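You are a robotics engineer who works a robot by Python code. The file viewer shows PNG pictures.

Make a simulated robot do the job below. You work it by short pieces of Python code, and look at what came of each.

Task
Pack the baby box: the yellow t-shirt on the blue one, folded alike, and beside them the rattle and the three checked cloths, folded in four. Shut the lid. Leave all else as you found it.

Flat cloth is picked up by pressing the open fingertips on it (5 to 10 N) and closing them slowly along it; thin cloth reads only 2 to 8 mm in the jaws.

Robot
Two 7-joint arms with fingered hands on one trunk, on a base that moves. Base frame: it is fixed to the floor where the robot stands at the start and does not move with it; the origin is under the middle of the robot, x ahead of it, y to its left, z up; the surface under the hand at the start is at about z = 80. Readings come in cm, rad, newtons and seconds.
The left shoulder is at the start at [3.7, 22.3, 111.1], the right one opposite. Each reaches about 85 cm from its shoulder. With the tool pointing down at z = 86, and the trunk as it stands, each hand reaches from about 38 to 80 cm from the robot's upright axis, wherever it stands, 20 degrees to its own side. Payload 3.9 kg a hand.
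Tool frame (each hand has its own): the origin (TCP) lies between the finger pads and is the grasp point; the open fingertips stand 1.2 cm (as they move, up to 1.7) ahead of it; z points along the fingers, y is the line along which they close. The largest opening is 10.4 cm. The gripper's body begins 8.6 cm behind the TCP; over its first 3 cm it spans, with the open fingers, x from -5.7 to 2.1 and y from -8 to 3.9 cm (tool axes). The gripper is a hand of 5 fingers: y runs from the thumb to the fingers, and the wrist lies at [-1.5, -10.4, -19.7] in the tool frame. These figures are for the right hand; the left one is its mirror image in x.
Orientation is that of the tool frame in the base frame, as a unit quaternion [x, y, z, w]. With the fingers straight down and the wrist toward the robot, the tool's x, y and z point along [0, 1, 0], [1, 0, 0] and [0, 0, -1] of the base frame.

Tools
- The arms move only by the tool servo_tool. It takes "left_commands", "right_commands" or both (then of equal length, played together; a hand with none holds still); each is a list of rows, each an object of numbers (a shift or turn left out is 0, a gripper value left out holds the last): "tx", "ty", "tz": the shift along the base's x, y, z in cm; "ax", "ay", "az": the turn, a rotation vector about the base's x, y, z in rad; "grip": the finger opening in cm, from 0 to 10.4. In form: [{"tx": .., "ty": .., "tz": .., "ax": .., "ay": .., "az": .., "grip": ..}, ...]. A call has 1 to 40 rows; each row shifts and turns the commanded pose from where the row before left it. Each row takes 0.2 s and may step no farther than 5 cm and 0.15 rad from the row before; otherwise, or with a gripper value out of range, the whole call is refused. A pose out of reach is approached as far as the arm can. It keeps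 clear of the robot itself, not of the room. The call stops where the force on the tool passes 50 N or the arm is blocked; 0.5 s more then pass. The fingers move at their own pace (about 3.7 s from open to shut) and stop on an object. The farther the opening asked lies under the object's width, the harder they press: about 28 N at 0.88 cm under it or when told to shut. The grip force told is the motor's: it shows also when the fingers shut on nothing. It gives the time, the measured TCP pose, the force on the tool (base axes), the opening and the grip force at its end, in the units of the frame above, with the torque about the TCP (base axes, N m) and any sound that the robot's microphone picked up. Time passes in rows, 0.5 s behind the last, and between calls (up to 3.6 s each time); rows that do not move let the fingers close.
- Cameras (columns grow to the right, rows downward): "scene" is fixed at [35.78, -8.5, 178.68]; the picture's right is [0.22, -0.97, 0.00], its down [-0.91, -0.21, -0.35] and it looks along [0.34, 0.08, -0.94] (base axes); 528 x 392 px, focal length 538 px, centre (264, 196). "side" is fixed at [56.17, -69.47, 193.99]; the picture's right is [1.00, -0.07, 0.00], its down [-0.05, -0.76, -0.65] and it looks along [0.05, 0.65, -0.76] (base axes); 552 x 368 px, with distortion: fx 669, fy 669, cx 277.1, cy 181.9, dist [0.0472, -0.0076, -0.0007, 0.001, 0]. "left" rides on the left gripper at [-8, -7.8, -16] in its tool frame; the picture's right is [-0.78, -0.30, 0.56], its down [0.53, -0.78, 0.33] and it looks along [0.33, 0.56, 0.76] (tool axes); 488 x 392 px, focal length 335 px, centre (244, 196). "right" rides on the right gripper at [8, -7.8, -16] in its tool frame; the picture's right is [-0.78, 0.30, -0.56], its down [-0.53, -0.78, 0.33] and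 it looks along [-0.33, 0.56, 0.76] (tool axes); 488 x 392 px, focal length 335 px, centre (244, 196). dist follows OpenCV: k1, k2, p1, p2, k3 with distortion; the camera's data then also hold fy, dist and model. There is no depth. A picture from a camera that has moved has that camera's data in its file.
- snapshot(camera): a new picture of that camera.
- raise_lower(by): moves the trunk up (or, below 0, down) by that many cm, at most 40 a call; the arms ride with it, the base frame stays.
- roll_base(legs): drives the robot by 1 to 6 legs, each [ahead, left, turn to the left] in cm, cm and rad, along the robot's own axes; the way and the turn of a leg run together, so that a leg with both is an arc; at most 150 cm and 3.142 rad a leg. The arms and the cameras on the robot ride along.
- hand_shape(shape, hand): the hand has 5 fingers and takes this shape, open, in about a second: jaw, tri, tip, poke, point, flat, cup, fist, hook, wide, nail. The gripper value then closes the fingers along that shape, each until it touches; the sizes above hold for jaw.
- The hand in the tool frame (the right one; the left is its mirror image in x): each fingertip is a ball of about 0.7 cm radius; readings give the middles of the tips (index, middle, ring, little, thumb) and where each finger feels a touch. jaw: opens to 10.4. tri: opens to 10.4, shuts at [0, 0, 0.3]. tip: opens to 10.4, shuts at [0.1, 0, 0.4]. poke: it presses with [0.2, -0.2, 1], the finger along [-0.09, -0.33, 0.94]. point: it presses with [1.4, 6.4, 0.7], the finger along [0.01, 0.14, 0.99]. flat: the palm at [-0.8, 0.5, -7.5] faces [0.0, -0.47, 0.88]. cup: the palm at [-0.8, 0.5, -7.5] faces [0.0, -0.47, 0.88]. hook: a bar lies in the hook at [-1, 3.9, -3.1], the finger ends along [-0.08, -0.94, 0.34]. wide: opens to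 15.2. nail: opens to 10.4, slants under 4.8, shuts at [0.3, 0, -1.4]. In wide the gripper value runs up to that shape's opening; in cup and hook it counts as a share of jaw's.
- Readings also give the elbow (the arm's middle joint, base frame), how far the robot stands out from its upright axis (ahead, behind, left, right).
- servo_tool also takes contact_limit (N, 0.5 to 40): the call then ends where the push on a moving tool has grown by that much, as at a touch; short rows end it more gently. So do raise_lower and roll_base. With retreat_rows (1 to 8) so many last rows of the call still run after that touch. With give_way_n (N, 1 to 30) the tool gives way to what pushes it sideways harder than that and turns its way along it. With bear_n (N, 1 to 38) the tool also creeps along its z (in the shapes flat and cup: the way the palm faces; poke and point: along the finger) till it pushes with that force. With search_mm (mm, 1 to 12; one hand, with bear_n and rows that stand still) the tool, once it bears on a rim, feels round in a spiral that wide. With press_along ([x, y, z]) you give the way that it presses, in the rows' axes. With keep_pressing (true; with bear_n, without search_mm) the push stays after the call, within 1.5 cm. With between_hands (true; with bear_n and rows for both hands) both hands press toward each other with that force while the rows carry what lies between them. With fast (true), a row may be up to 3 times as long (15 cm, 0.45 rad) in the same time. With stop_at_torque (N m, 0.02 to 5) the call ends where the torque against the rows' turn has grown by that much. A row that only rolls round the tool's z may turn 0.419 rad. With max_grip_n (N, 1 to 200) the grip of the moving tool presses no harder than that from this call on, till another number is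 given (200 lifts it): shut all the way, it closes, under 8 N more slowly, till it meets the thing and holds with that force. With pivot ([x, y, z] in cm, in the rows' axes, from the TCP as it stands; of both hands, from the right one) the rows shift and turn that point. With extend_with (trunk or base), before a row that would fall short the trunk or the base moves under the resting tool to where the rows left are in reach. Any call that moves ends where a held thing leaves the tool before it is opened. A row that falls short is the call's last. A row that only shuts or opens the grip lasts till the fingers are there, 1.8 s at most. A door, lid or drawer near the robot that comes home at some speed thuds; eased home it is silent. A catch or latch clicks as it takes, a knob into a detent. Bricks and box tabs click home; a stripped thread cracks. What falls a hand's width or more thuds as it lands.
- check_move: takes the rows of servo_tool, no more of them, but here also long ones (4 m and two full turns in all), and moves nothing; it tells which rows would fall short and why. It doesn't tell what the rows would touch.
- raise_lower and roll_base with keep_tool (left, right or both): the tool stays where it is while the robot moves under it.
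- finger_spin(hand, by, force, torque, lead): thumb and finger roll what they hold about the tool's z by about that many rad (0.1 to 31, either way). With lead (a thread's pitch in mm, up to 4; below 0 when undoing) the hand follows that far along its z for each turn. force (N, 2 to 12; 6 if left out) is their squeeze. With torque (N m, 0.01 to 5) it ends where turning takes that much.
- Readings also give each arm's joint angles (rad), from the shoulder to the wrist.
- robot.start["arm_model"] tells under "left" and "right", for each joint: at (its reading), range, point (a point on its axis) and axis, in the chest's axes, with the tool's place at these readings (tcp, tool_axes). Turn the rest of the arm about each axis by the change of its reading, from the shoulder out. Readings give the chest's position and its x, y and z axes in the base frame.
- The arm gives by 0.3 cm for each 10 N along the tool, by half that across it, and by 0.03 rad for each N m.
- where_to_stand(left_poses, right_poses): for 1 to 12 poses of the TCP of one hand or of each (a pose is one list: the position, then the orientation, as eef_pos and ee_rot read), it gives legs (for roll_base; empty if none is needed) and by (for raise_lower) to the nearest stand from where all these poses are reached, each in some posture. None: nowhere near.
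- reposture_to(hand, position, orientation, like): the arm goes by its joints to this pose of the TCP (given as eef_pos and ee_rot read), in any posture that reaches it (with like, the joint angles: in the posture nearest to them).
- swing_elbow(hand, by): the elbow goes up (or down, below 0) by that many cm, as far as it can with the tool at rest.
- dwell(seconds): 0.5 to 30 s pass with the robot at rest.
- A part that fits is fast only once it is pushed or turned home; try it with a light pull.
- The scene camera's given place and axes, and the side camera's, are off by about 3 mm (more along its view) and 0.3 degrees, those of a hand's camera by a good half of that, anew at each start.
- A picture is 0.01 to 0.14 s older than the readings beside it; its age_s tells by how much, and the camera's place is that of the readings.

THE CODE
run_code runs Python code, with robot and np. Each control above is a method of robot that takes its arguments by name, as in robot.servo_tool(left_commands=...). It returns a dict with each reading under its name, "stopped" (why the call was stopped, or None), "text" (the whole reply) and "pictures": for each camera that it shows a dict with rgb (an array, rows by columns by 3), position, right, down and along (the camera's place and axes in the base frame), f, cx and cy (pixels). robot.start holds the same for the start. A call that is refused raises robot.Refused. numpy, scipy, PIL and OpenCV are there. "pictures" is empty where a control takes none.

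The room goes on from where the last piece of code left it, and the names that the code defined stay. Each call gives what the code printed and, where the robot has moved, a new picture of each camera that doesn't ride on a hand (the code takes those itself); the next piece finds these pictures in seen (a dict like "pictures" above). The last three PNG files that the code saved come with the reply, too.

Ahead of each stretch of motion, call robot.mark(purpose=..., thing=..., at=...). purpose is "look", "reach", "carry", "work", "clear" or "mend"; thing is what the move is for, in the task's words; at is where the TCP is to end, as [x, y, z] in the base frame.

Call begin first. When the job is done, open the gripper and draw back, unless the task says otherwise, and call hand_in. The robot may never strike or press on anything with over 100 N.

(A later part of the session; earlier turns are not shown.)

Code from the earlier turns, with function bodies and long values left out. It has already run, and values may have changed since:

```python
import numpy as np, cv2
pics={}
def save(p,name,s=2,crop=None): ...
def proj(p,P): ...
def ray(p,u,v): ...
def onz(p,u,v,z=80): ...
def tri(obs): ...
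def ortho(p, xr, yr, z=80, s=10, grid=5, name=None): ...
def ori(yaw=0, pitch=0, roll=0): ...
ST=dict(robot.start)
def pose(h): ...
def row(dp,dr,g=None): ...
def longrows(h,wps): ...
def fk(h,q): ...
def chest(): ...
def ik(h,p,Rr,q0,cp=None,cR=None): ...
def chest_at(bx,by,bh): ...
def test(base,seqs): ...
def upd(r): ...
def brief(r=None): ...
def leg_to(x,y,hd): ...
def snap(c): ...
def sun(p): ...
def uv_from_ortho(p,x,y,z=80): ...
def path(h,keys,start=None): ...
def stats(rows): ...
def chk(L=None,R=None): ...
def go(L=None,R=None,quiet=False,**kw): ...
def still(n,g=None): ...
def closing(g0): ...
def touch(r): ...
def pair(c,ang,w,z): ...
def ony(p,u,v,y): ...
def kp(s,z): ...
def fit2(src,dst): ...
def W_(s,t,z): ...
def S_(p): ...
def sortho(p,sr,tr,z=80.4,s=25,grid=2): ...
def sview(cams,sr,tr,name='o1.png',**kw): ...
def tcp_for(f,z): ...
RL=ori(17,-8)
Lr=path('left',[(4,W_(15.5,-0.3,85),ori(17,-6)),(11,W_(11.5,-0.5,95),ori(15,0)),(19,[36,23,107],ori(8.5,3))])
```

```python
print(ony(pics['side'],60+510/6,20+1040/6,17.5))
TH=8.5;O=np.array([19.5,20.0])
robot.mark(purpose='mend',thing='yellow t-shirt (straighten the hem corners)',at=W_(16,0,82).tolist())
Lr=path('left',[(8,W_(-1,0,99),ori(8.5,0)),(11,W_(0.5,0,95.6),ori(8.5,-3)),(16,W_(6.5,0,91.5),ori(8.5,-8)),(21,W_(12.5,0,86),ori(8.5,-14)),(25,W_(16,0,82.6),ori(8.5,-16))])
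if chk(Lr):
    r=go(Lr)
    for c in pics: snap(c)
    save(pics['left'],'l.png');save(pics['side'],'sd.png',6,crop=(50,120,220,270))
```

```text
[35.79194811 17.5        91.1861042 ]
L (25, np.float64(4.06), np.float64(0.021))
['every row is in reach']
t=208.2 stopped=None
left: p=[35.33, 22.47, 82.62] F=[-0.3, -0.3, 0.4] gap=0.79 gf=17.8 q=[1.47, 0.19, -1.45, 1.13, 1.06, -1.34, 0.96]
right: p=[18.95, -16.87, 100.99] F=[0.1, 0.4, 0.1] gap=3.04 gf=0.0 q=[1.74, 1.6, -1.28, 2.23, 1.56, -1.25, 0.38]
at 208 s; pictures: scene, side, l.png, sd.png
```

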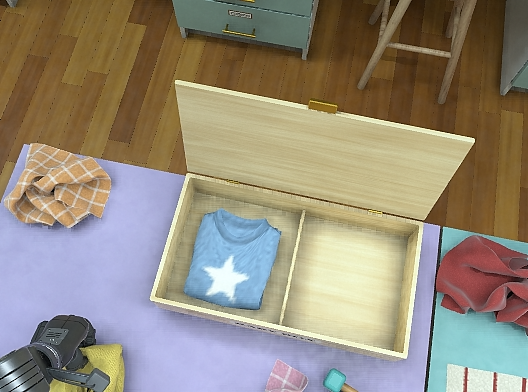

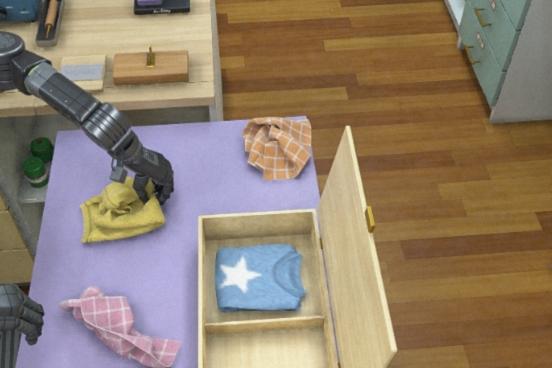

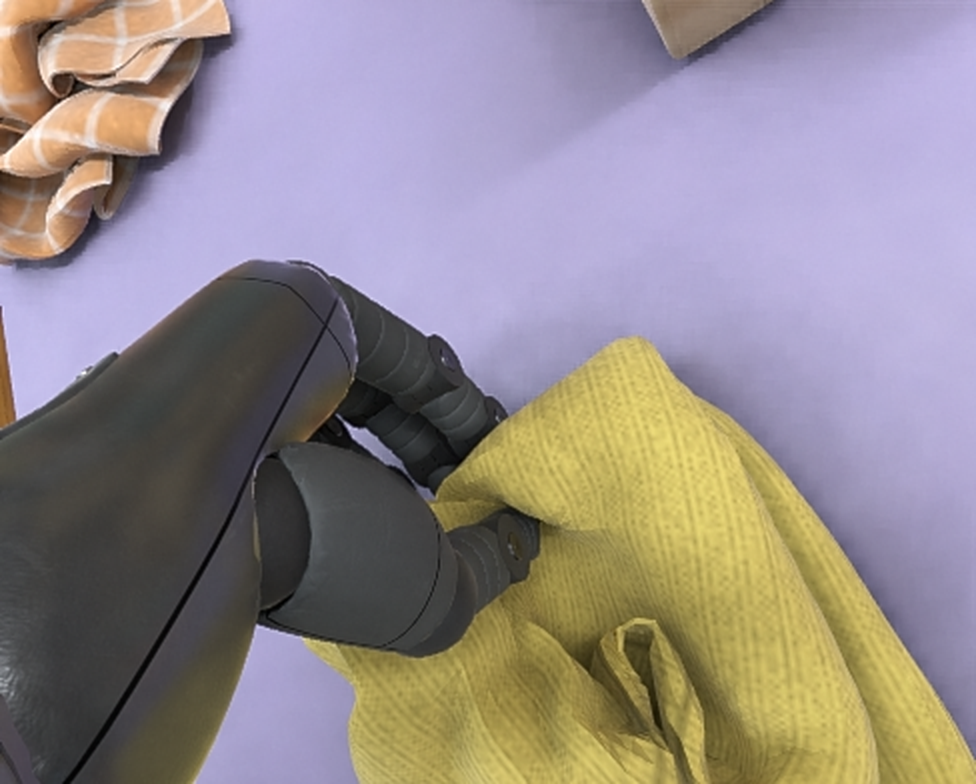

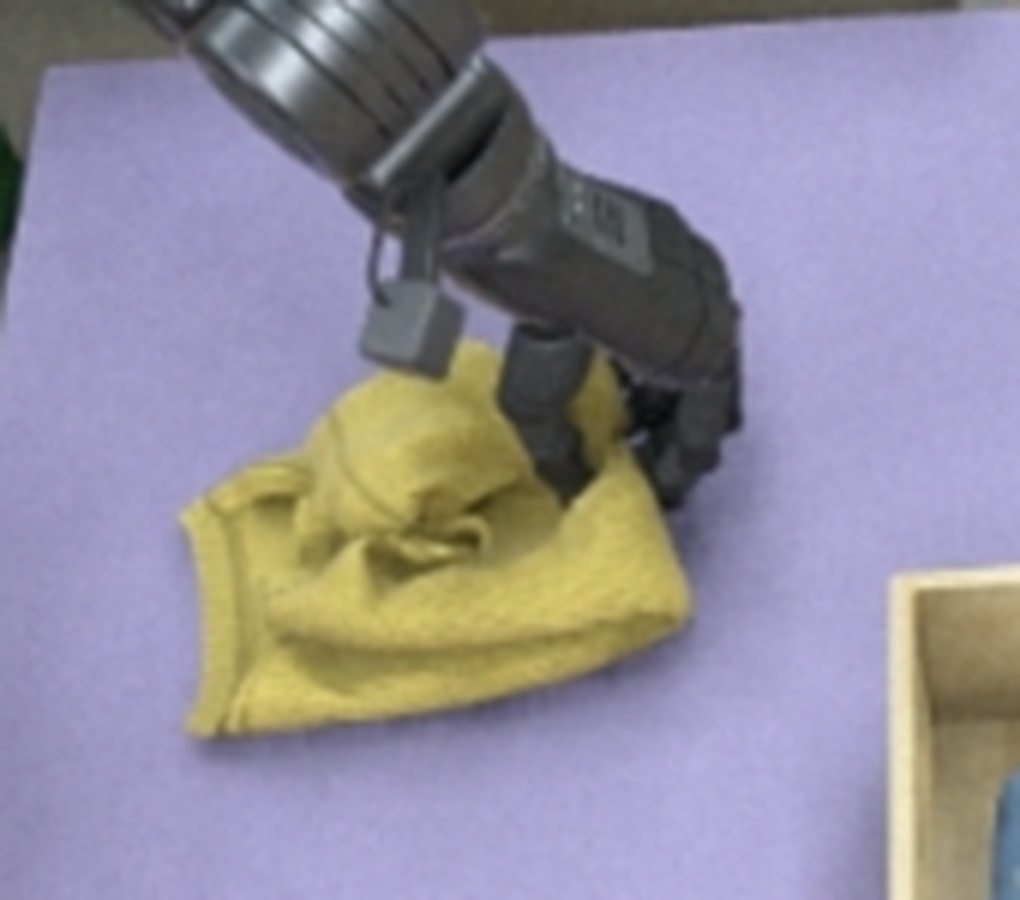

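```python
pl,_=pose('left')
Lr=path('left',[(4,pl+[0.3,0,0.2],None,3.0),(8,pl+[1.5,0,6],ori(5,-8),3.2),(20,[30,30,94],ori(-65,0),3.2)])
Rr=path('right',[(4,None),(20,[30,11,94],ori(82,0),3.2)])
if chk(Lr,Rr):
    r=go(Lr,Rr)
    for c in pics: snap(c)
    save(pics['left'],'l.png',4,crop=(228,100,488,330));save(pics['right'],'r.png',4,crop=(0,60,300,330))
    sview(['left','right','side'],(-4,22),(-11,12),s=24,z=82.5)
```

```text
L (20, np.float64(1.95), np.float64(0.102))
R (20, np.float64(3.39), np.float64(0.062))
['every row is in reach']
t=213.7 stopped=None
left: p=[29.91, 30.01, 94.09] F=[-0.3, 0.0, 0.1] gap=3.26 gf=0.0 q=[1.48, 0.6, -1.17, 1.4, 1.69, -1.27, -0.55]
right: p=[29.92, 11.03, 94.03] F=[0.4, 0.4, 0.4] gap=3.19 gf=0.1 q=[1.6, 0.66, -1.39, 1.54, 1.78, -1.11, -0.45]
at 214 s; pictures: scene, side, l.png, r.png, o1.png
```

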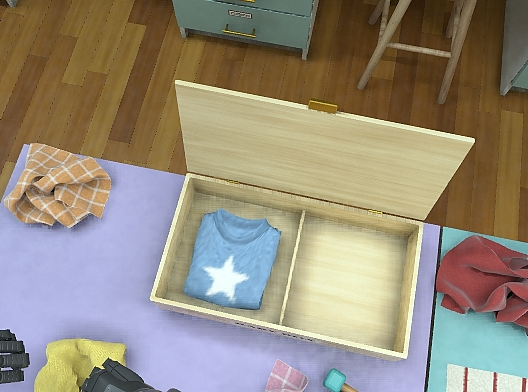

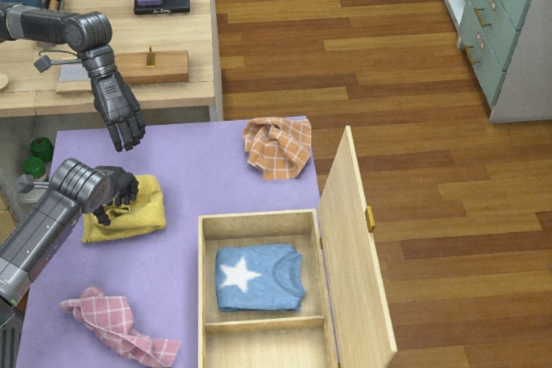

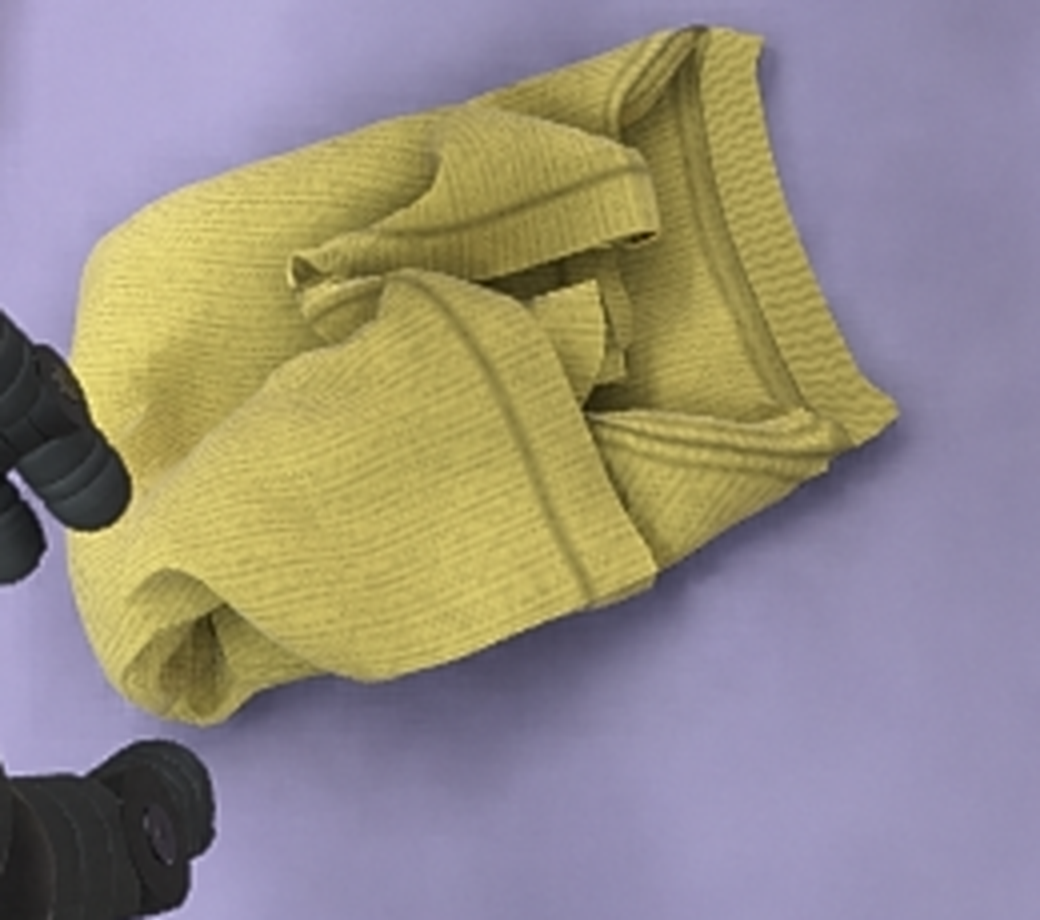

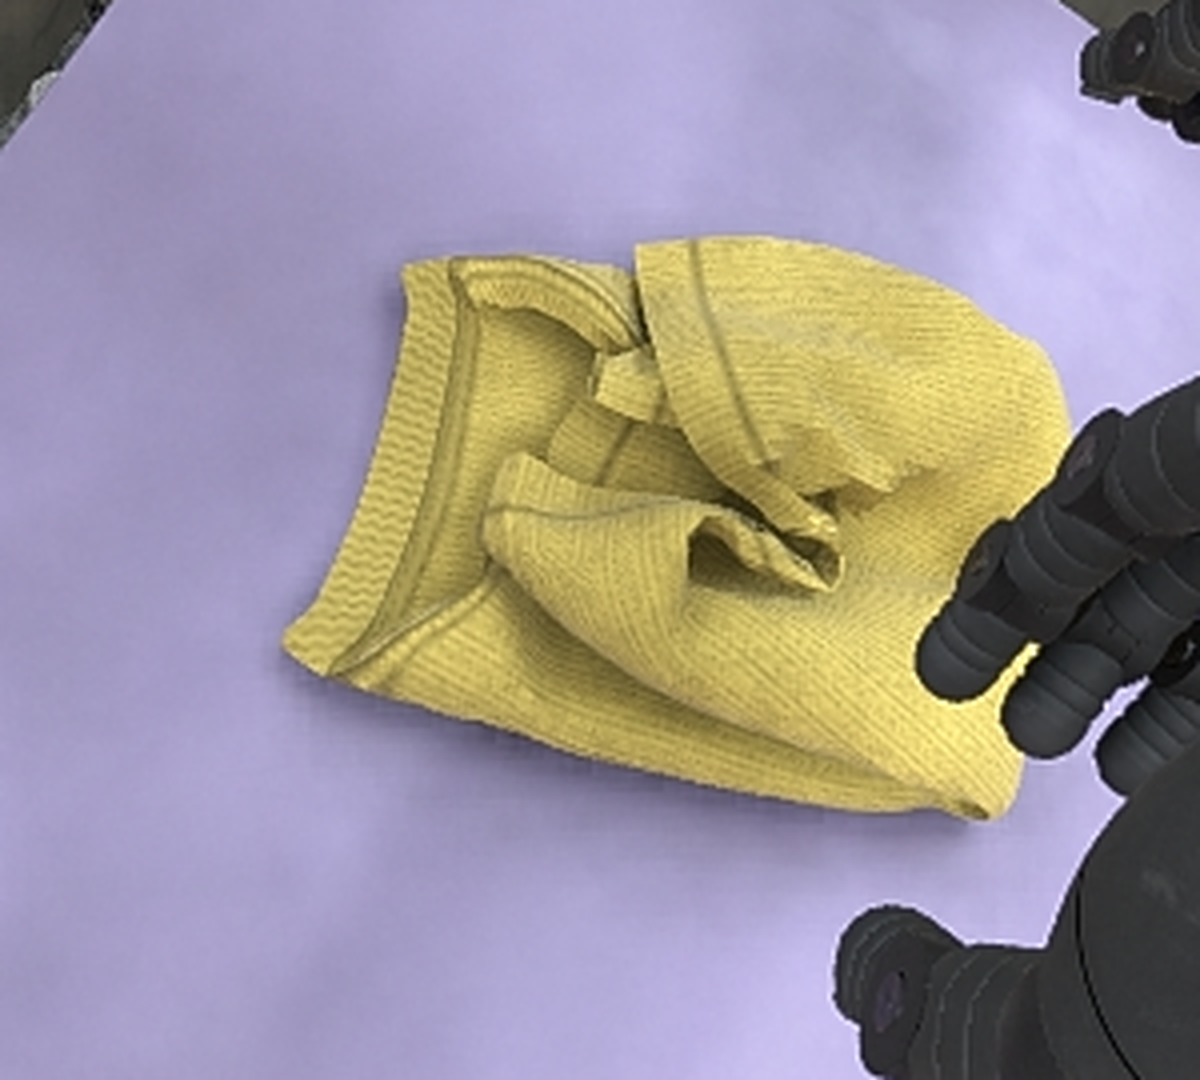

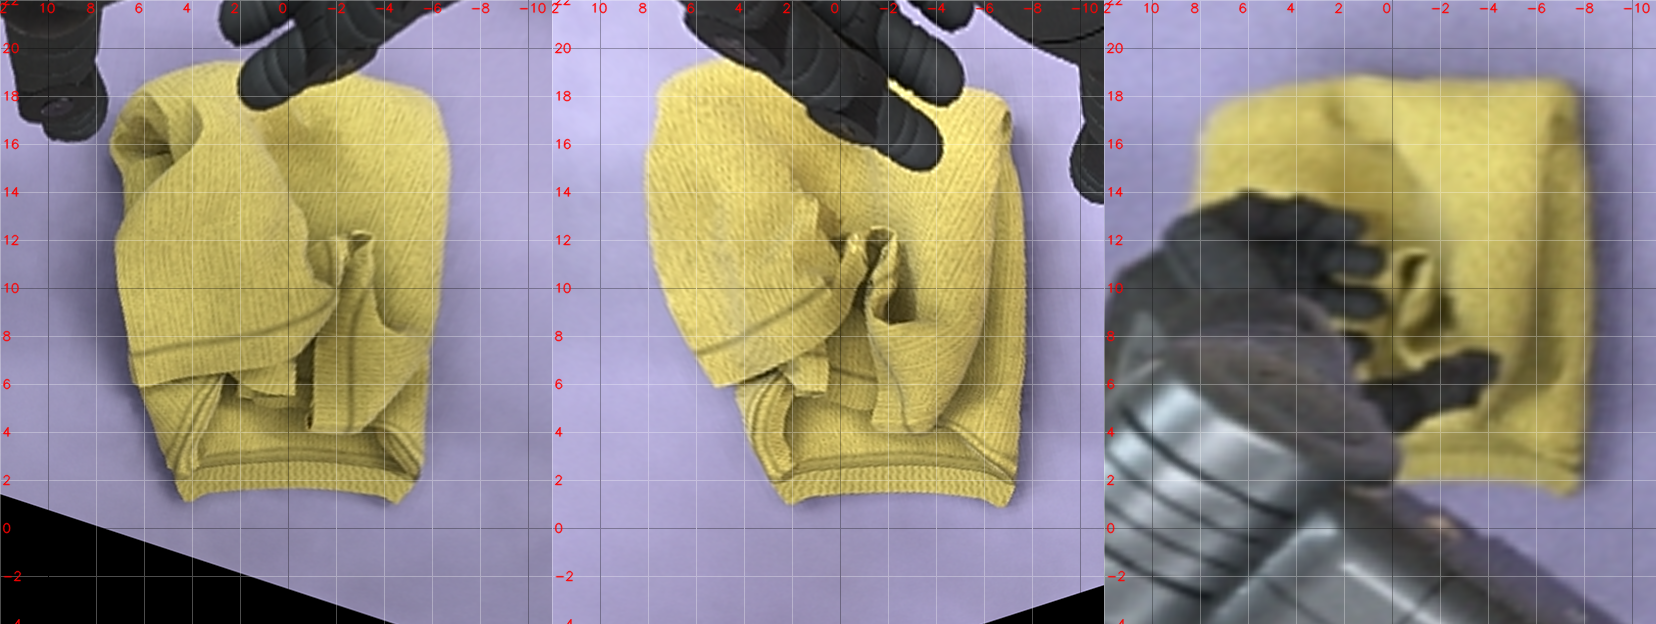

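```python
L,R=pics['left'],pics['right']
save(L,'l.png',9,crop=(290,115,410,260));save(R,'r.png',10,crop=(110,110,235,230))
def T(l,r):
    X,e=tri([(L,228+l[0]/4,100+l[1]/4),(R,r[0]/4,60+r[1]/4)]);return np.round(S_(X),1),round(X[2],1),e
print('apex',T((292,268),(835,585)))
print('left corner',T((657,575),(636,246)))
print('right corner',T((655,238),(520,455)))
print('right corner2',T((645,160),(485,520)))
print('left hump hem',T((415,270),(745,490)))
print('flap end',T((597,282),(597,400)))
print('collar L',T((900,410),(403,266)),'collar R',T((763,38),(283,640)))
```

```text
apex (array([11.9, -2.6]), np.float64(83.5), [array([-0.1,  0. ]), array([-0.1, -0. ])])
left corner (array([6.1, 6. ]), np.float64(81.4), [array([-0.5,  0.1]), array([-0.4, -0.2])])
right corner (array([ 4.3, -1.1]), np.float64(81.9), [array([-1.5,  0.3]), array([-1.3, -0.5])])
right corner2 (array([ 4. , -2.9]), np.float64(82.1), [array([-0.6,  0.1]), array([-0.6, -0.2])])
left hump hem (array([ 9. , -1.2]), np.float64(83.9), [array([-1.2,  0.1]), array([-1.1, -0.3])])
flap end (array([5.5, 0.2]), np.float64(83.3), [array([-0.8,  0.1]), array([-0.7, -0.3])])
collar L (array([1. , 3.5]), np.float64(80.4), [array([-0.9,  0.2]), array([-0.6, -0.3])]) collar R (array([ 1., -6.]), np.float64(80.2), [array([-0.7,  0.2]), array([-0.7, -0.2])])
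at 214 s; pictures: l.png, r.png
```

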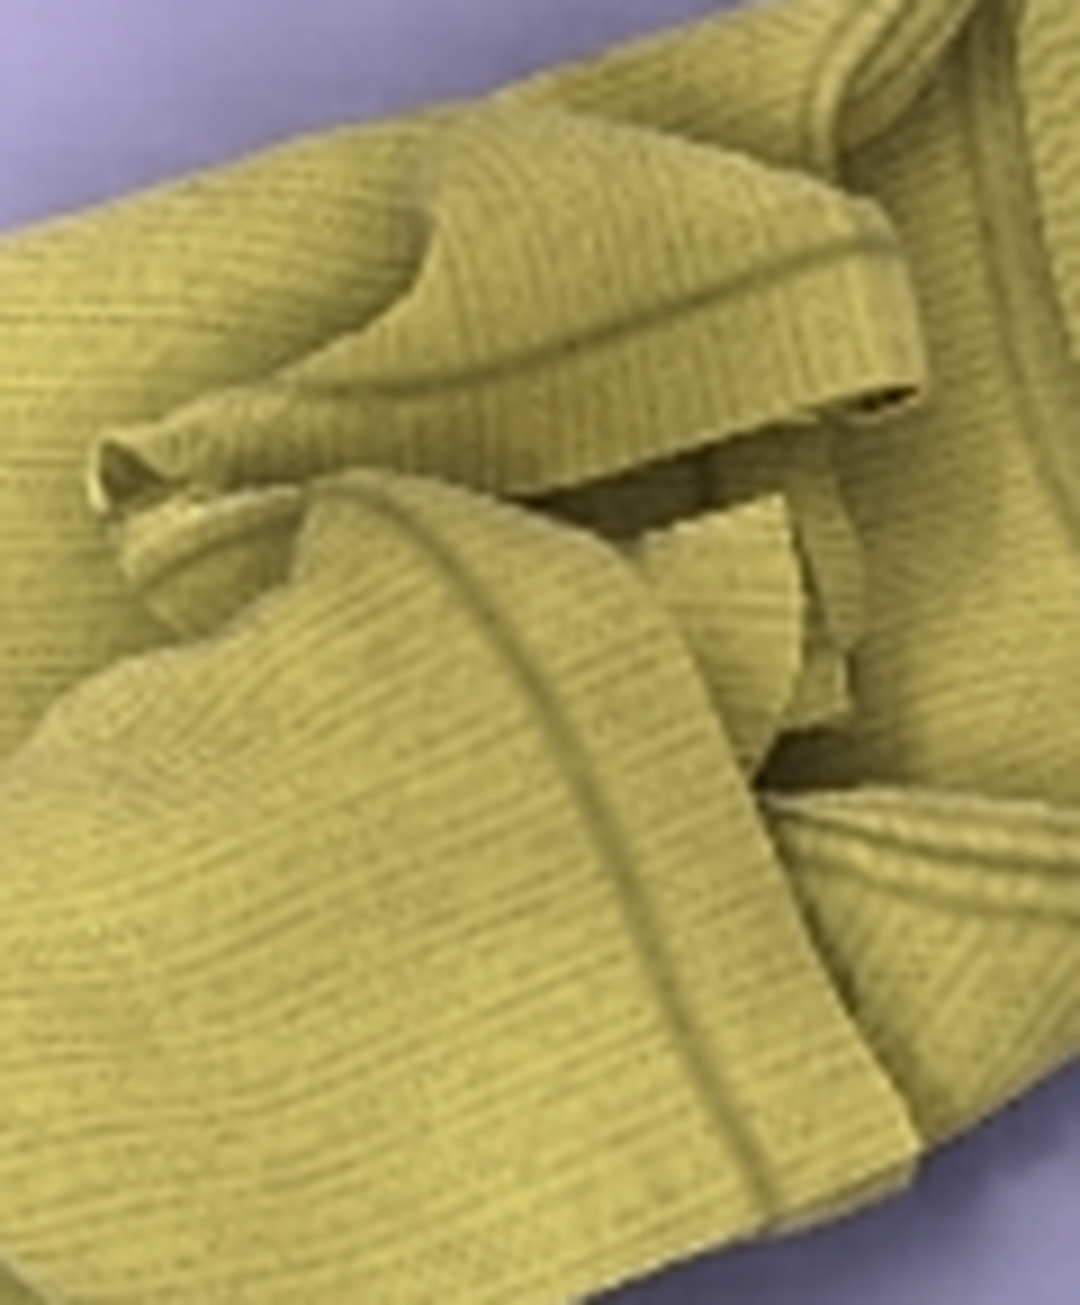

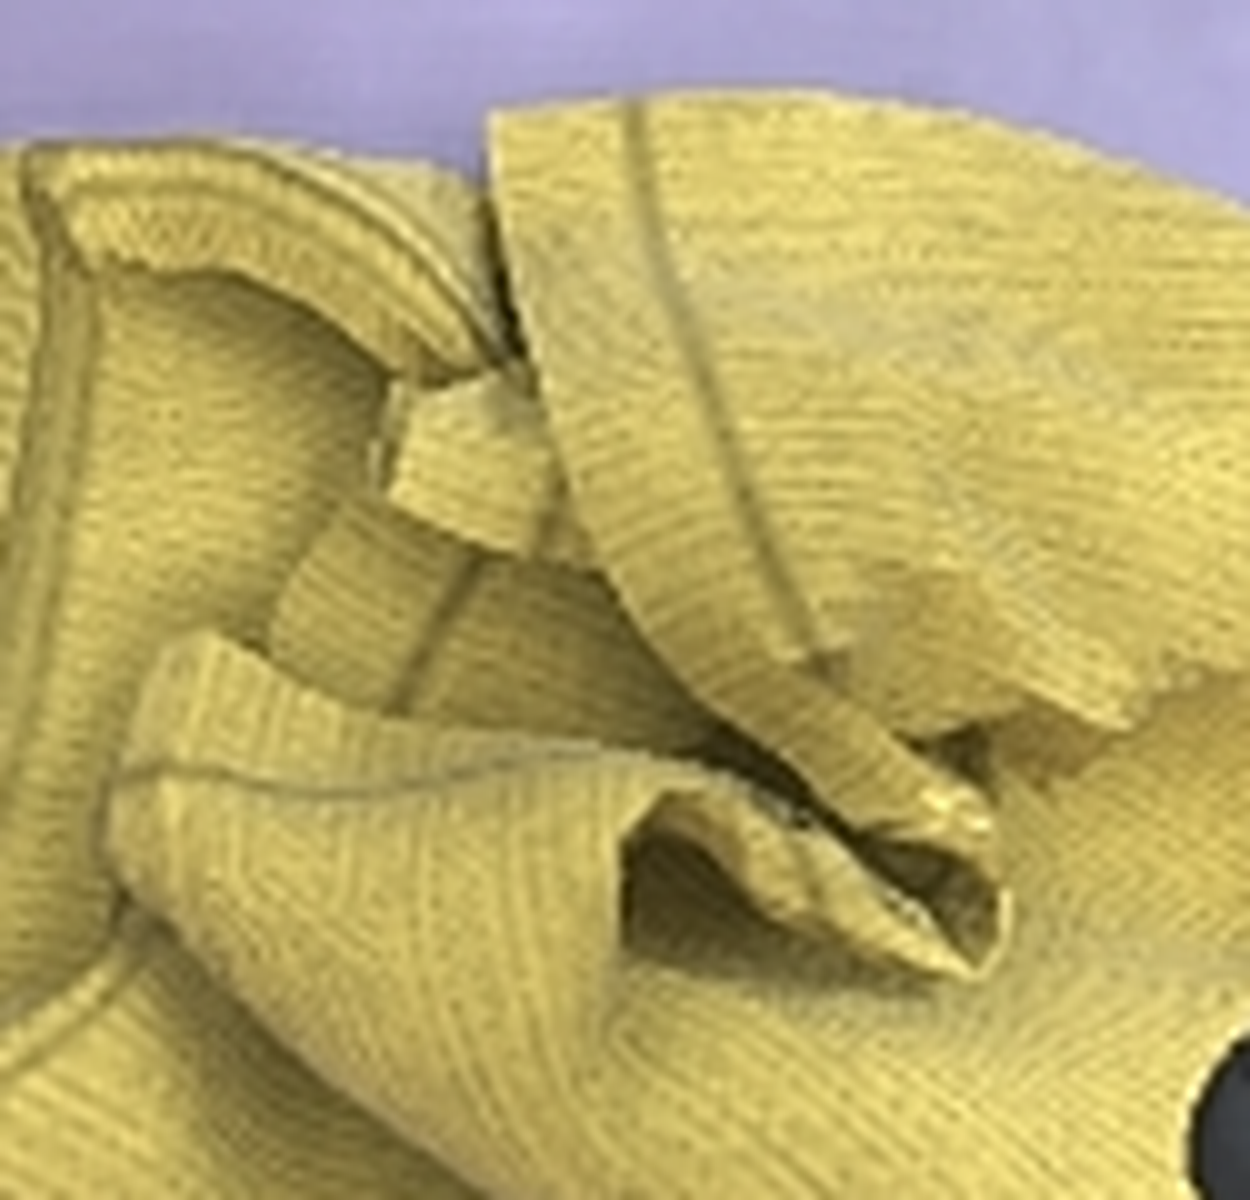

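```python
robot.mark(purpose='mend',thing='yellow t-shirt (redo the hem half)',at=W_(5,-2.2,82.5).tolist())
RR=ori(21,34)
Rr=path('right',[(11,W_(3.0,-2.8,87),ori(25,32),3.0),(15,W_(3.7,-2.3,82.8),RR,3.0),(18,W_(5.1,-2.2,82.5),RR,3.0)])
Lr=path('left',[(11,W_(8,12,91),ori(-70,10),3.0),(18,None)])
if chk(Lr,Rr):
    r=go(Lr,Rr);print(ST['right_elbow'])
    save(snap('right'),'r.png',4,crop=(100,130,350,370));save(snap('left'),'l.png',4,crop=(228,60,488,300))
```

```text
L (18, np.float64(0.88), np.float64(0.018))
R (18, np.float64(1.53), np.float64(0.102))
['every row is in reach']
t=218.6 stopped=None
left: p=[25.69, 33.09, 90.94] F=[-0.1, -0.2, 0.0] gap=3.12 gf=0.0 q=[1.28, 0.8, -1.08, 1.56, 1.84, -1.14, -0.76]
right: p=[24.86, 18.65, 82.49] F=[0.0, 0.7, 2.1] gap=3.06 gf=0.1 q=[0.99, 0.5, -1.48, 2.05, -0.27, -1.32, 1.42]
[8.0, -20.1, 92.9]
at 219 s; pictures: scene, side, r.png, l.png
```

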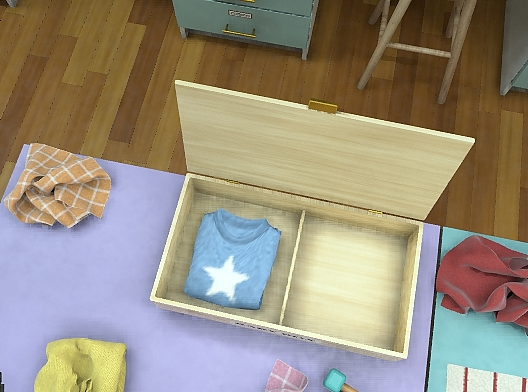

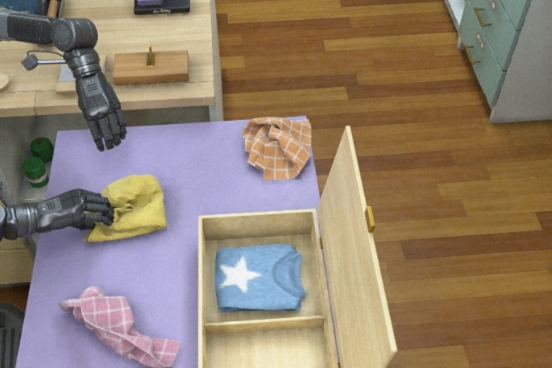

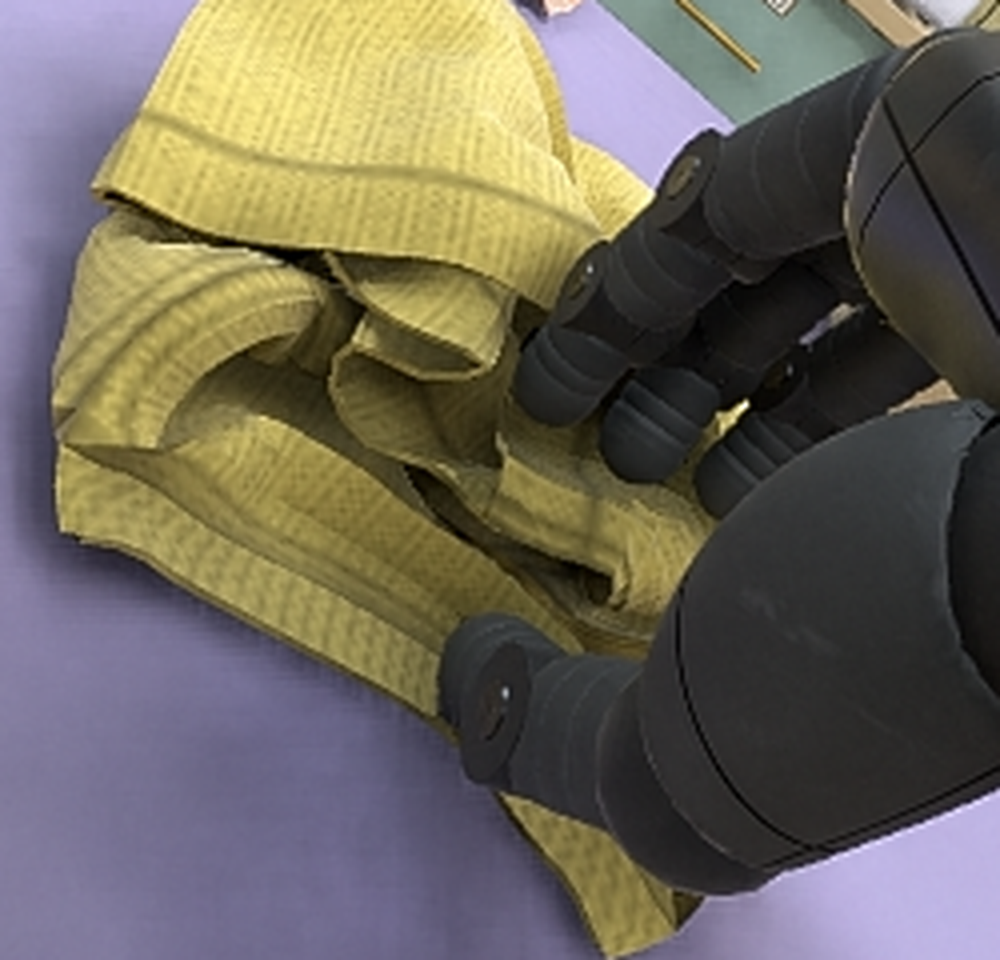

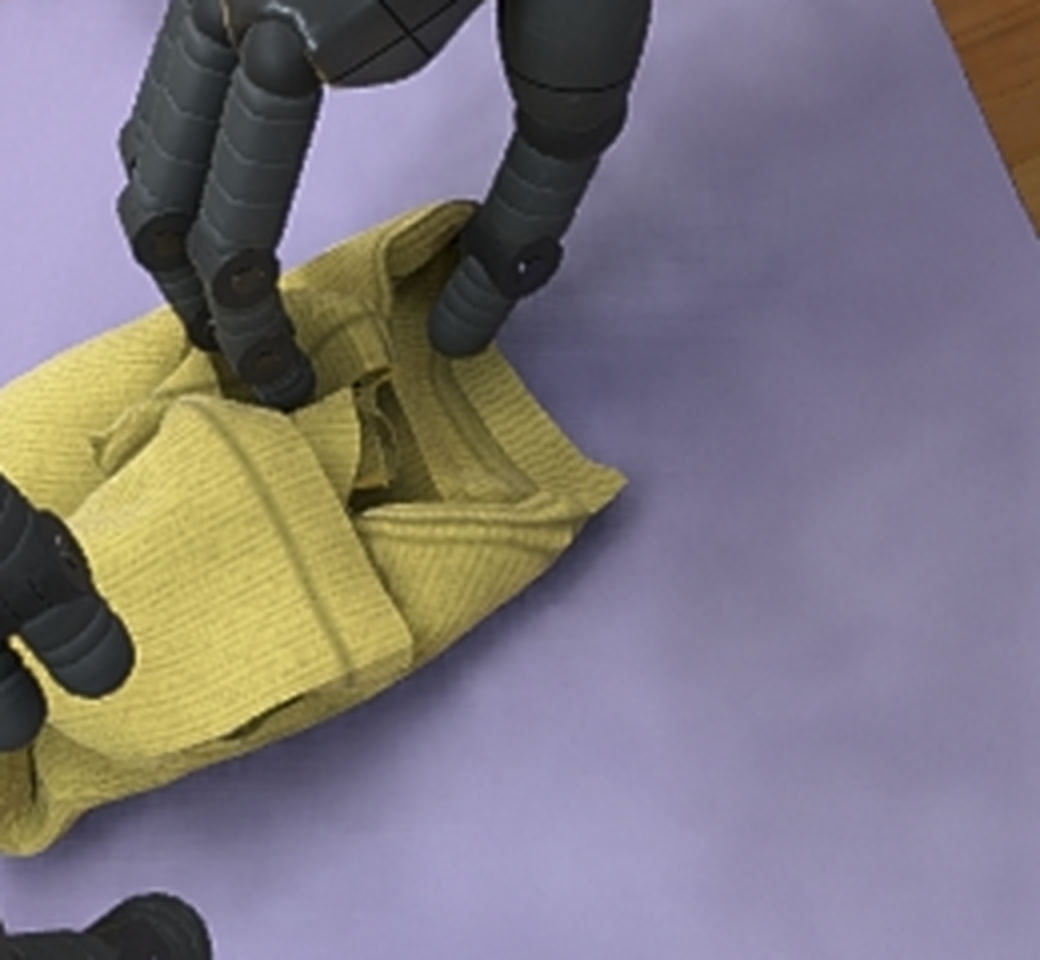

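```python
L,R=pics['left'],pics['right']
def T2(l,r):
    X,e=tri([(L,228+l[0]/4,60+l[1]/4),(R,100+r[0]/4,130+r[1]/4)]);return np.round(S_(X),1),round(X[2],1),e
print(T2((388,368),(497,445)),T2((388,375),(490,525)),T2((378,318),(620,570)),T2((355,390),(490,372)))
p,Q=pose('right')
for t in ST['right_fingertips']:
    X=p+Q.apply(t);print(np.round(S_(X),1),round(X[2],2))
```

```text
(array([ 4.9, -0.8]), np.float64(82.9), [array([-1.3, -1.6]), array([-3.3,  0.5])]) (array([ 5.3, -1.6]), np.float64(81.6), [array([-0.8, -0.9]), array([-1.9,  0.3])]) (array([ 5.1, -3.3]), np.float64(82.3), [array([-2.3, -3.2]), array([-6.5,  0.9])]) (array([ 5.6, -0.1]), np.float64(83.4), [array([-1.2, -1.5]), array([-3. ,  0.5])])
[ 6.9 -1.1] 83.34
[ 7.3 -2.8] 83.4
[ 7.5 -4.5] 83.7
[ 7.3 -6. ] 84.87
[ 3.5 -2.5] 81.07
at 219 s; pictures: none, as the robot has not moved
```

```python
a3=np.array([np.cos(np.radians(TH)),np.sin(np.radians(TH)),0])
rows=[row(a3*0.1+[0,0,0.15],[0,0,0])]+[row(a3*0.25+[0,0,-0.05],[0,0,0],g) for g in (2.6,2.2,1.8,1.4)]+still(3,0)
r=go(R=rows,max_grip_n=15);print(ST['right_fingertips'])
a=snap('right')['rgb'][130:370,100:350];b=snap('left')['rgb'][60:300,228:488]
r=go(R=path('right',[(4,W_(5.9,-3.0,84.3)),(9,W_(6.5,-7.0,85.3),ori(32,25))]))
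save(np.hstack([a,b]),'p.png',2.6)
save(snap('right'),'r.png',3,crop=(0,60,350,392));save(snap('left'),'l.png',4,crop=(228,60,488,300))
```

```text
t=222.2 stopped=None
left: p=[25.71, 33.04, 90.92] F=[0.0, -0.1, -0.1] gap=3.12 gf=0.0 q=[1.28, 0.8, -1.08, 1.56, 1.84, -1.14, -0.76]
right: p=[25.96, 18.77, 82.4] F=[-0.1, 0.6, 0.3] gap=0.77 gf=15.0 q=[1.0, 0.5, -1.47, 2.02, -0.26, -1.29, 1.42]
[[0.68, 1.08, 0.41], [-1.08, 0.99, 0.35], [-2.77, 0.68, -0.08], [-4.29, 0.94, -1.28], [0.05, -0.22, 0.04]]
t=224.5 stopped=None
left: p=[25.71, 32.99, 90.93] F=[0.0, -0.1, 0.1] gap=3.12 gf=0.0 q=[1.28, 0.8, -1.08, 1.56, 1.84, -1.14, -0.76]
right: p=[27.03, 14.03, 85.31] F=[0.0, 0.6, 0.1] gap=0.53 gf=15.0 q=[1.16, 0.74, -1.42, 2.11, 0.17, -1.02, 1.22]
at 225 s; pictures: scene, side, p.png, r.png, l.png
```

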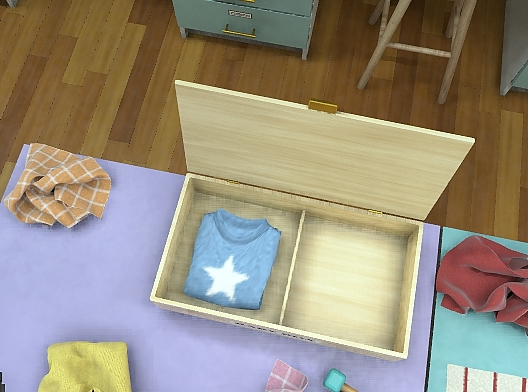

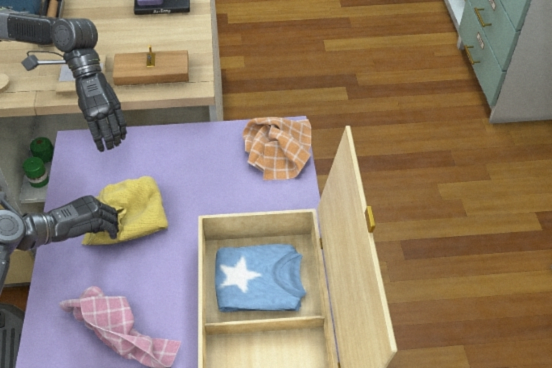

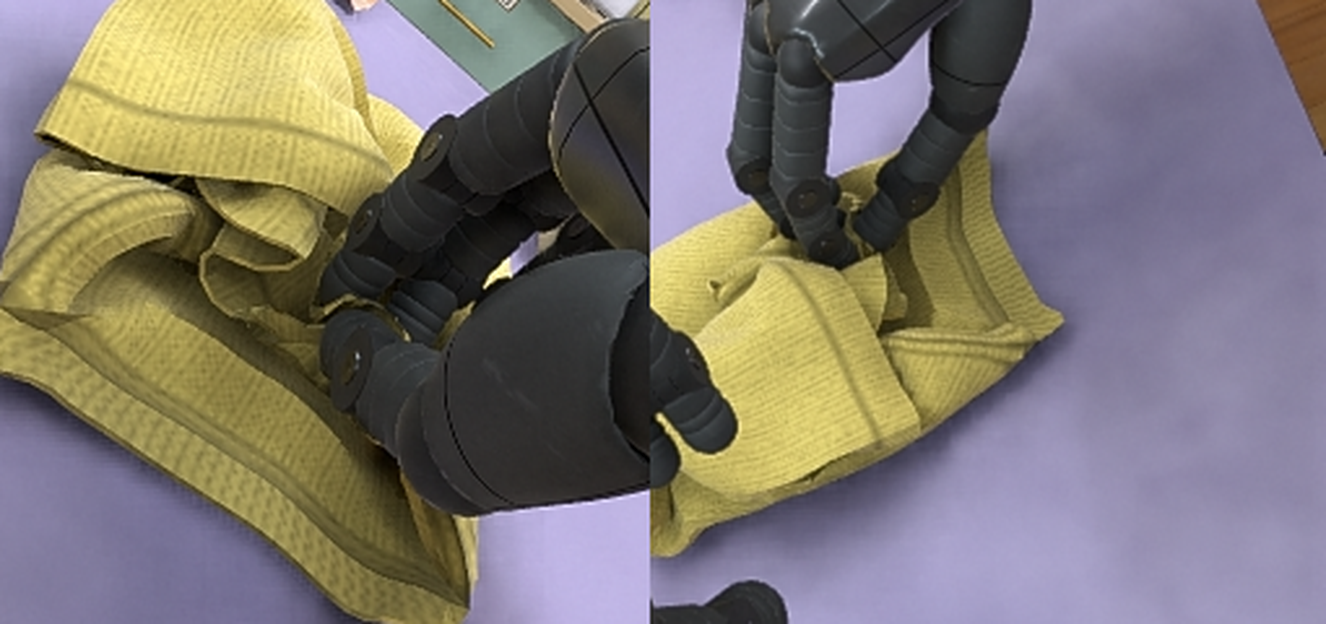

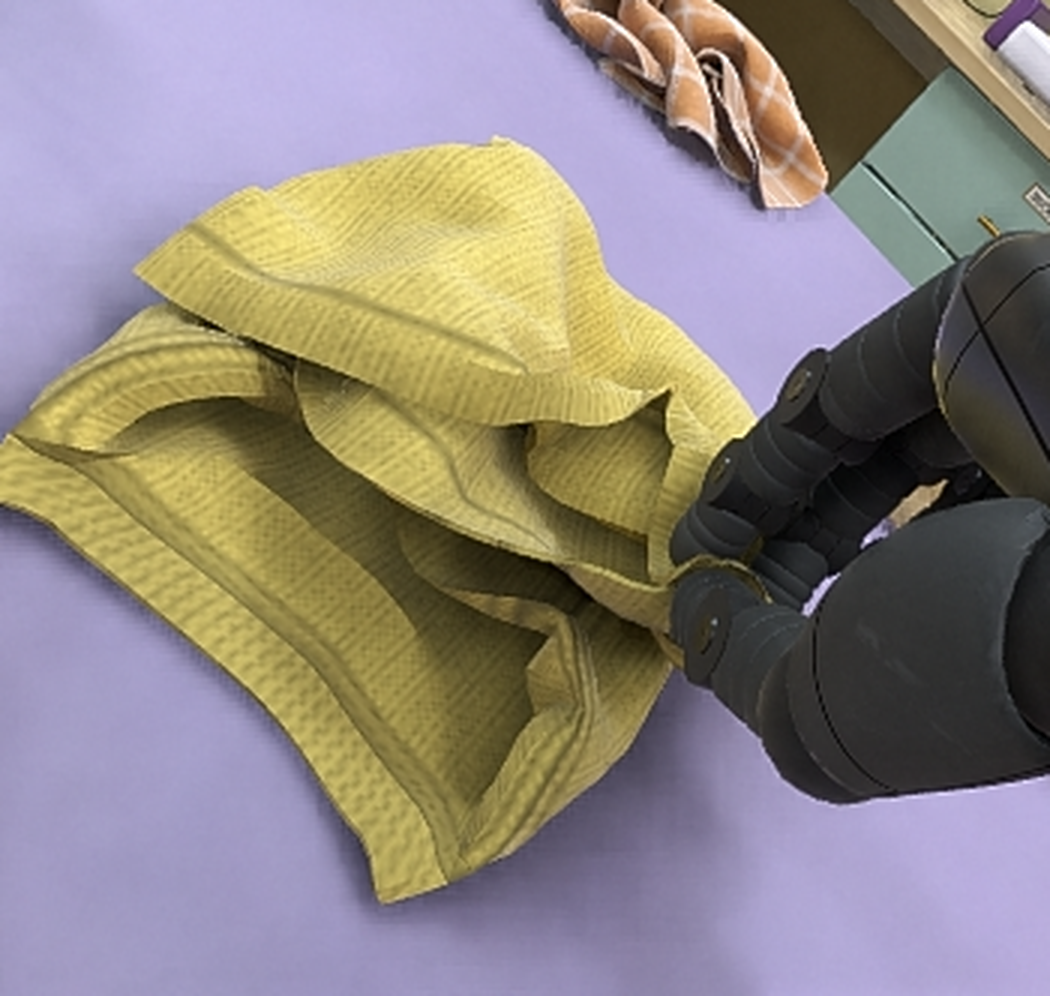

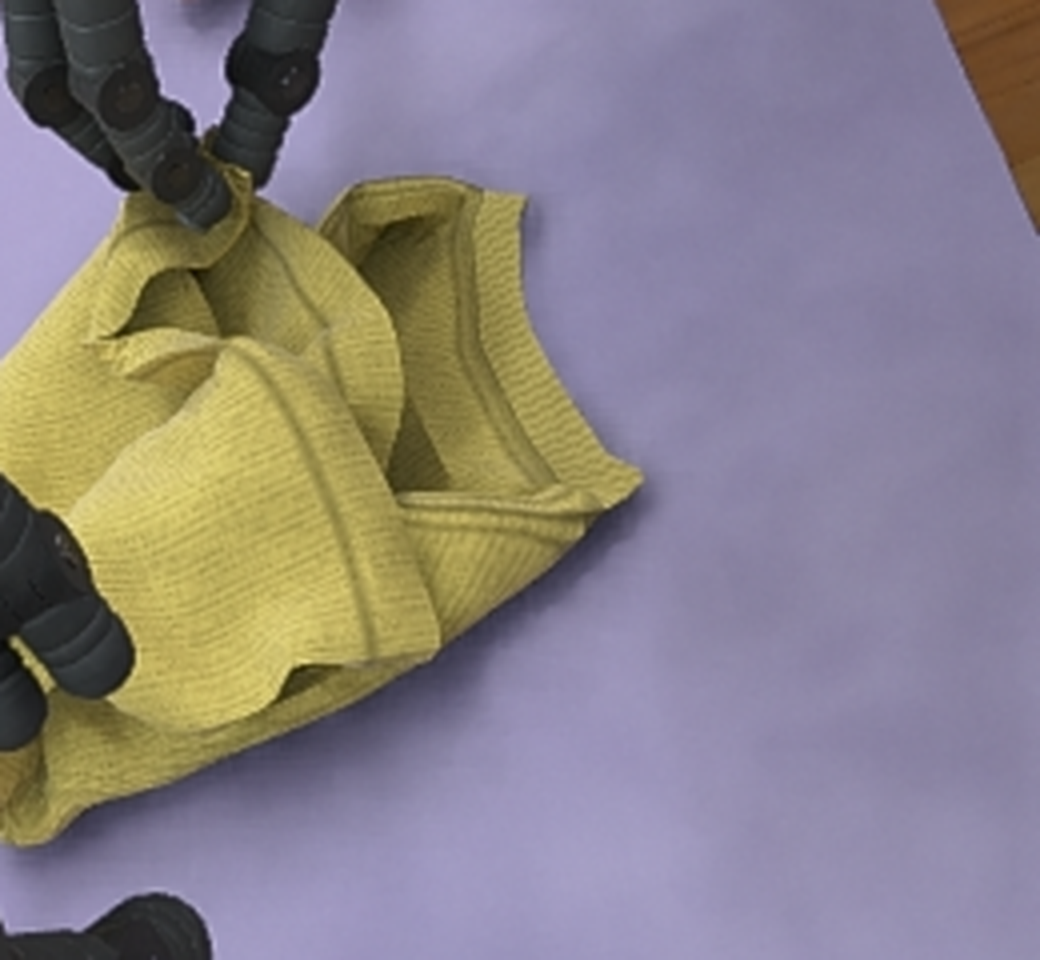

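```python
L,R=pics['left'],pics['right']
def T3(l,r):
    X,e=tri([(L,228+l[0]/4,60+l[1]/4),(R,r[0]/3,60+r[1]/3)]);return np.round(S_(X),1),round(X[2],1),e
print('corner',T3((438,652),(135,270)))
print('stitch end',T3((372,660),(190,222)))
print('edge bump',T3((295,667),(250,187)))
print('apex',T3((92,343),(667,393)))
print('collar L',T3((643,478),(0,495)),'collar R',T3((527,197),(382,903)))
print('shoulder seam',T3((405,503),(262,345)))
sview(['left','right'],(-2,22),(-11,12),s=30,z=81.5,grid=1)
```

```text
corner (array([5.7, 5.9]), np.float64(81.4), [array([-0.7, -0.2]), array([-1. ,  0.2])])
stitch end (array([6.8, 6.1]), np.float64(82.3), [array([-0.8, -0.3]), array([-1. ,  0.2])])
edge bump (array([8.2, 6.1]), np.float64(83.1), [array([-0.2, -0.1]), array([-0.2,  0. ])])
apex (array([11.1, -3.4]), np.float64(85.3), [array([0.4, 0.2]), array([ 0.8, -0.3])])
collar L (array([1.1, 2.9]), np.float64(80.2), [array([-2. , -0.3]), array([-3.7,  0.8])]) collar R (array([ 1.2, -6.6]), np.float64(80.0), [array([-0.4, -0.1]), array([-0.7,  0.4])])
shoulder seam (array([5.5, 2.7]), np.float64(82.5), [array([-2.2, -0.7]), array([-3.4,  0.8])])
at 225 s; pictures: o1.png
```

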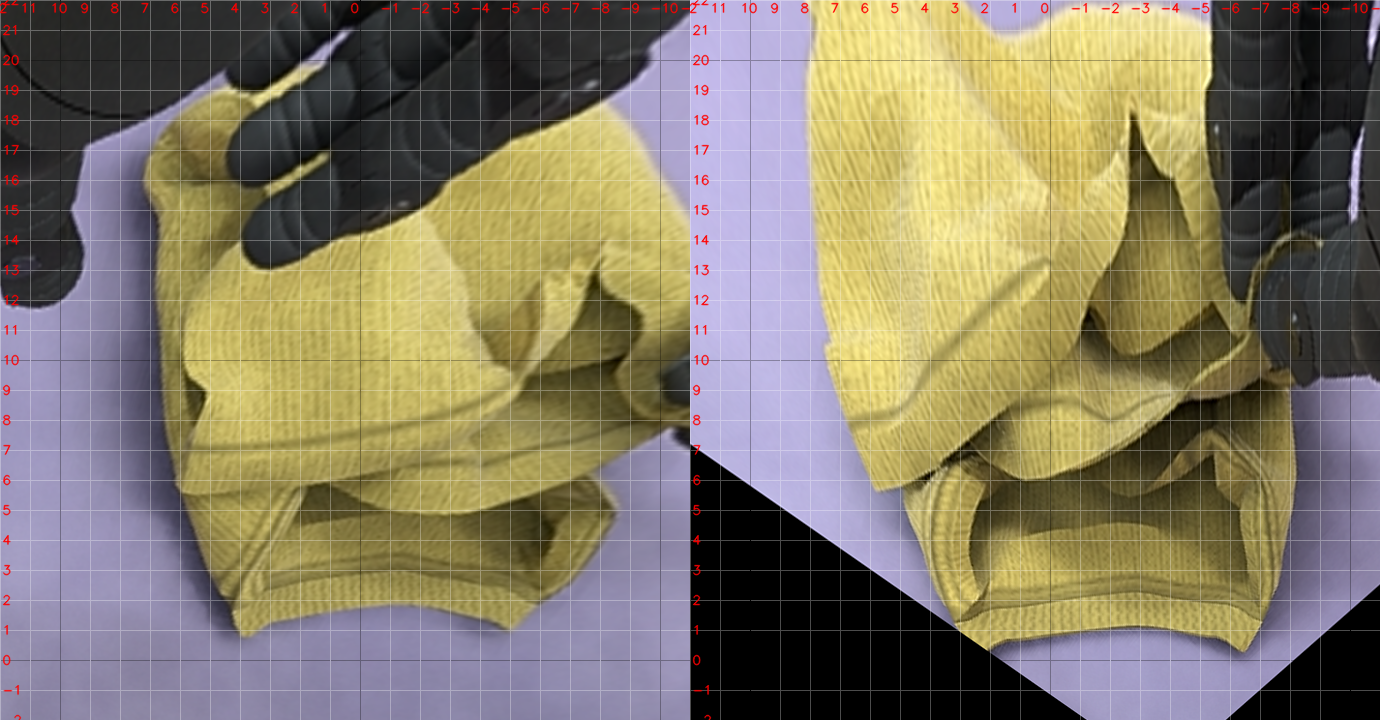

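```python
RL=ori(-46,34);hd=np.array([np.cos(np.radians(-46)),np.sin(np.radians(-46)),0])
g=W_(7.3,5.4,82.55)
Lr=path('left',[(6,g-hd*2+[0,0,3.5],ori(-48,31),3.2),(9,g-hd*1.4+[0,0,0.2],RL,3.2),(12,g,RL,3.2)])
if chk(Lr):
    r=go(Lr);print(ST['left_elbow'])
    a=snap('left')['rgb'][130:370,170:450];b=snap('right')['rgb'][40:280,0:280]
    rows=[row(hd*0.15,[0,0,0],g_) for g_ in (2.8,2.4,2.0,1.6,1.2)]+still(3,0)
    r=go(rows,max_grip_n=15);print(ST['left_fingertips'])
    save(np.vstack([np.hstack([a,b]),np.hstack([snap('left')['rgb'][130:370,170:450],snap('right')['rgb'][40:280,0:280]])]),'p.png',2.2)
```

```text
L (12, np.float64(1.48), np.float64(0.088))
['every row is in reach']
t=227.6 stopped=None
left: p=[25.91, 26.45, 82.59] F=[-0.1, 0.2, -0.2] gap=3.28 gf=0.0 q=[0.88, 0.86, -1.12, 1.83, 1.33, -0.3, -0.29]
right: p=[27.06, 14.04, 85.3] F=[0.6, 0.3, -0.2] gap=0.53 gf=15.1 q=[1.16, 0.74, -1.42, 2.1, 0.17, -1.02, 1.22]
[-10.6, 60.2, 95.9]
t=230.7 stopped=None
left: p=[26.37, 25.89, 82.59] F=[-0.1, 0.2, 0.2] gap=0.0 gf=14.8 q=[0.88, 0.84, -1.12, 1.82, 1.31, -0.3, -0.27]
right: p=[27.05, 14.04, 85.31] F=[0.6, 0.3, 0.0] gap=0.53 gf=15.2 q=[1.16, 0.74, -1.42, 2.1, 0.17, -1.02, 1.22]
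[[-1.06, 0.18, 0.4], [0.98, 0.09, 0.33], [2.8, -0.14, 0.03], [4.18, 0.14, -1.33], [0.04, -0.87, 0.43]]
at 231 s; pictures: scene, side, p.png
```

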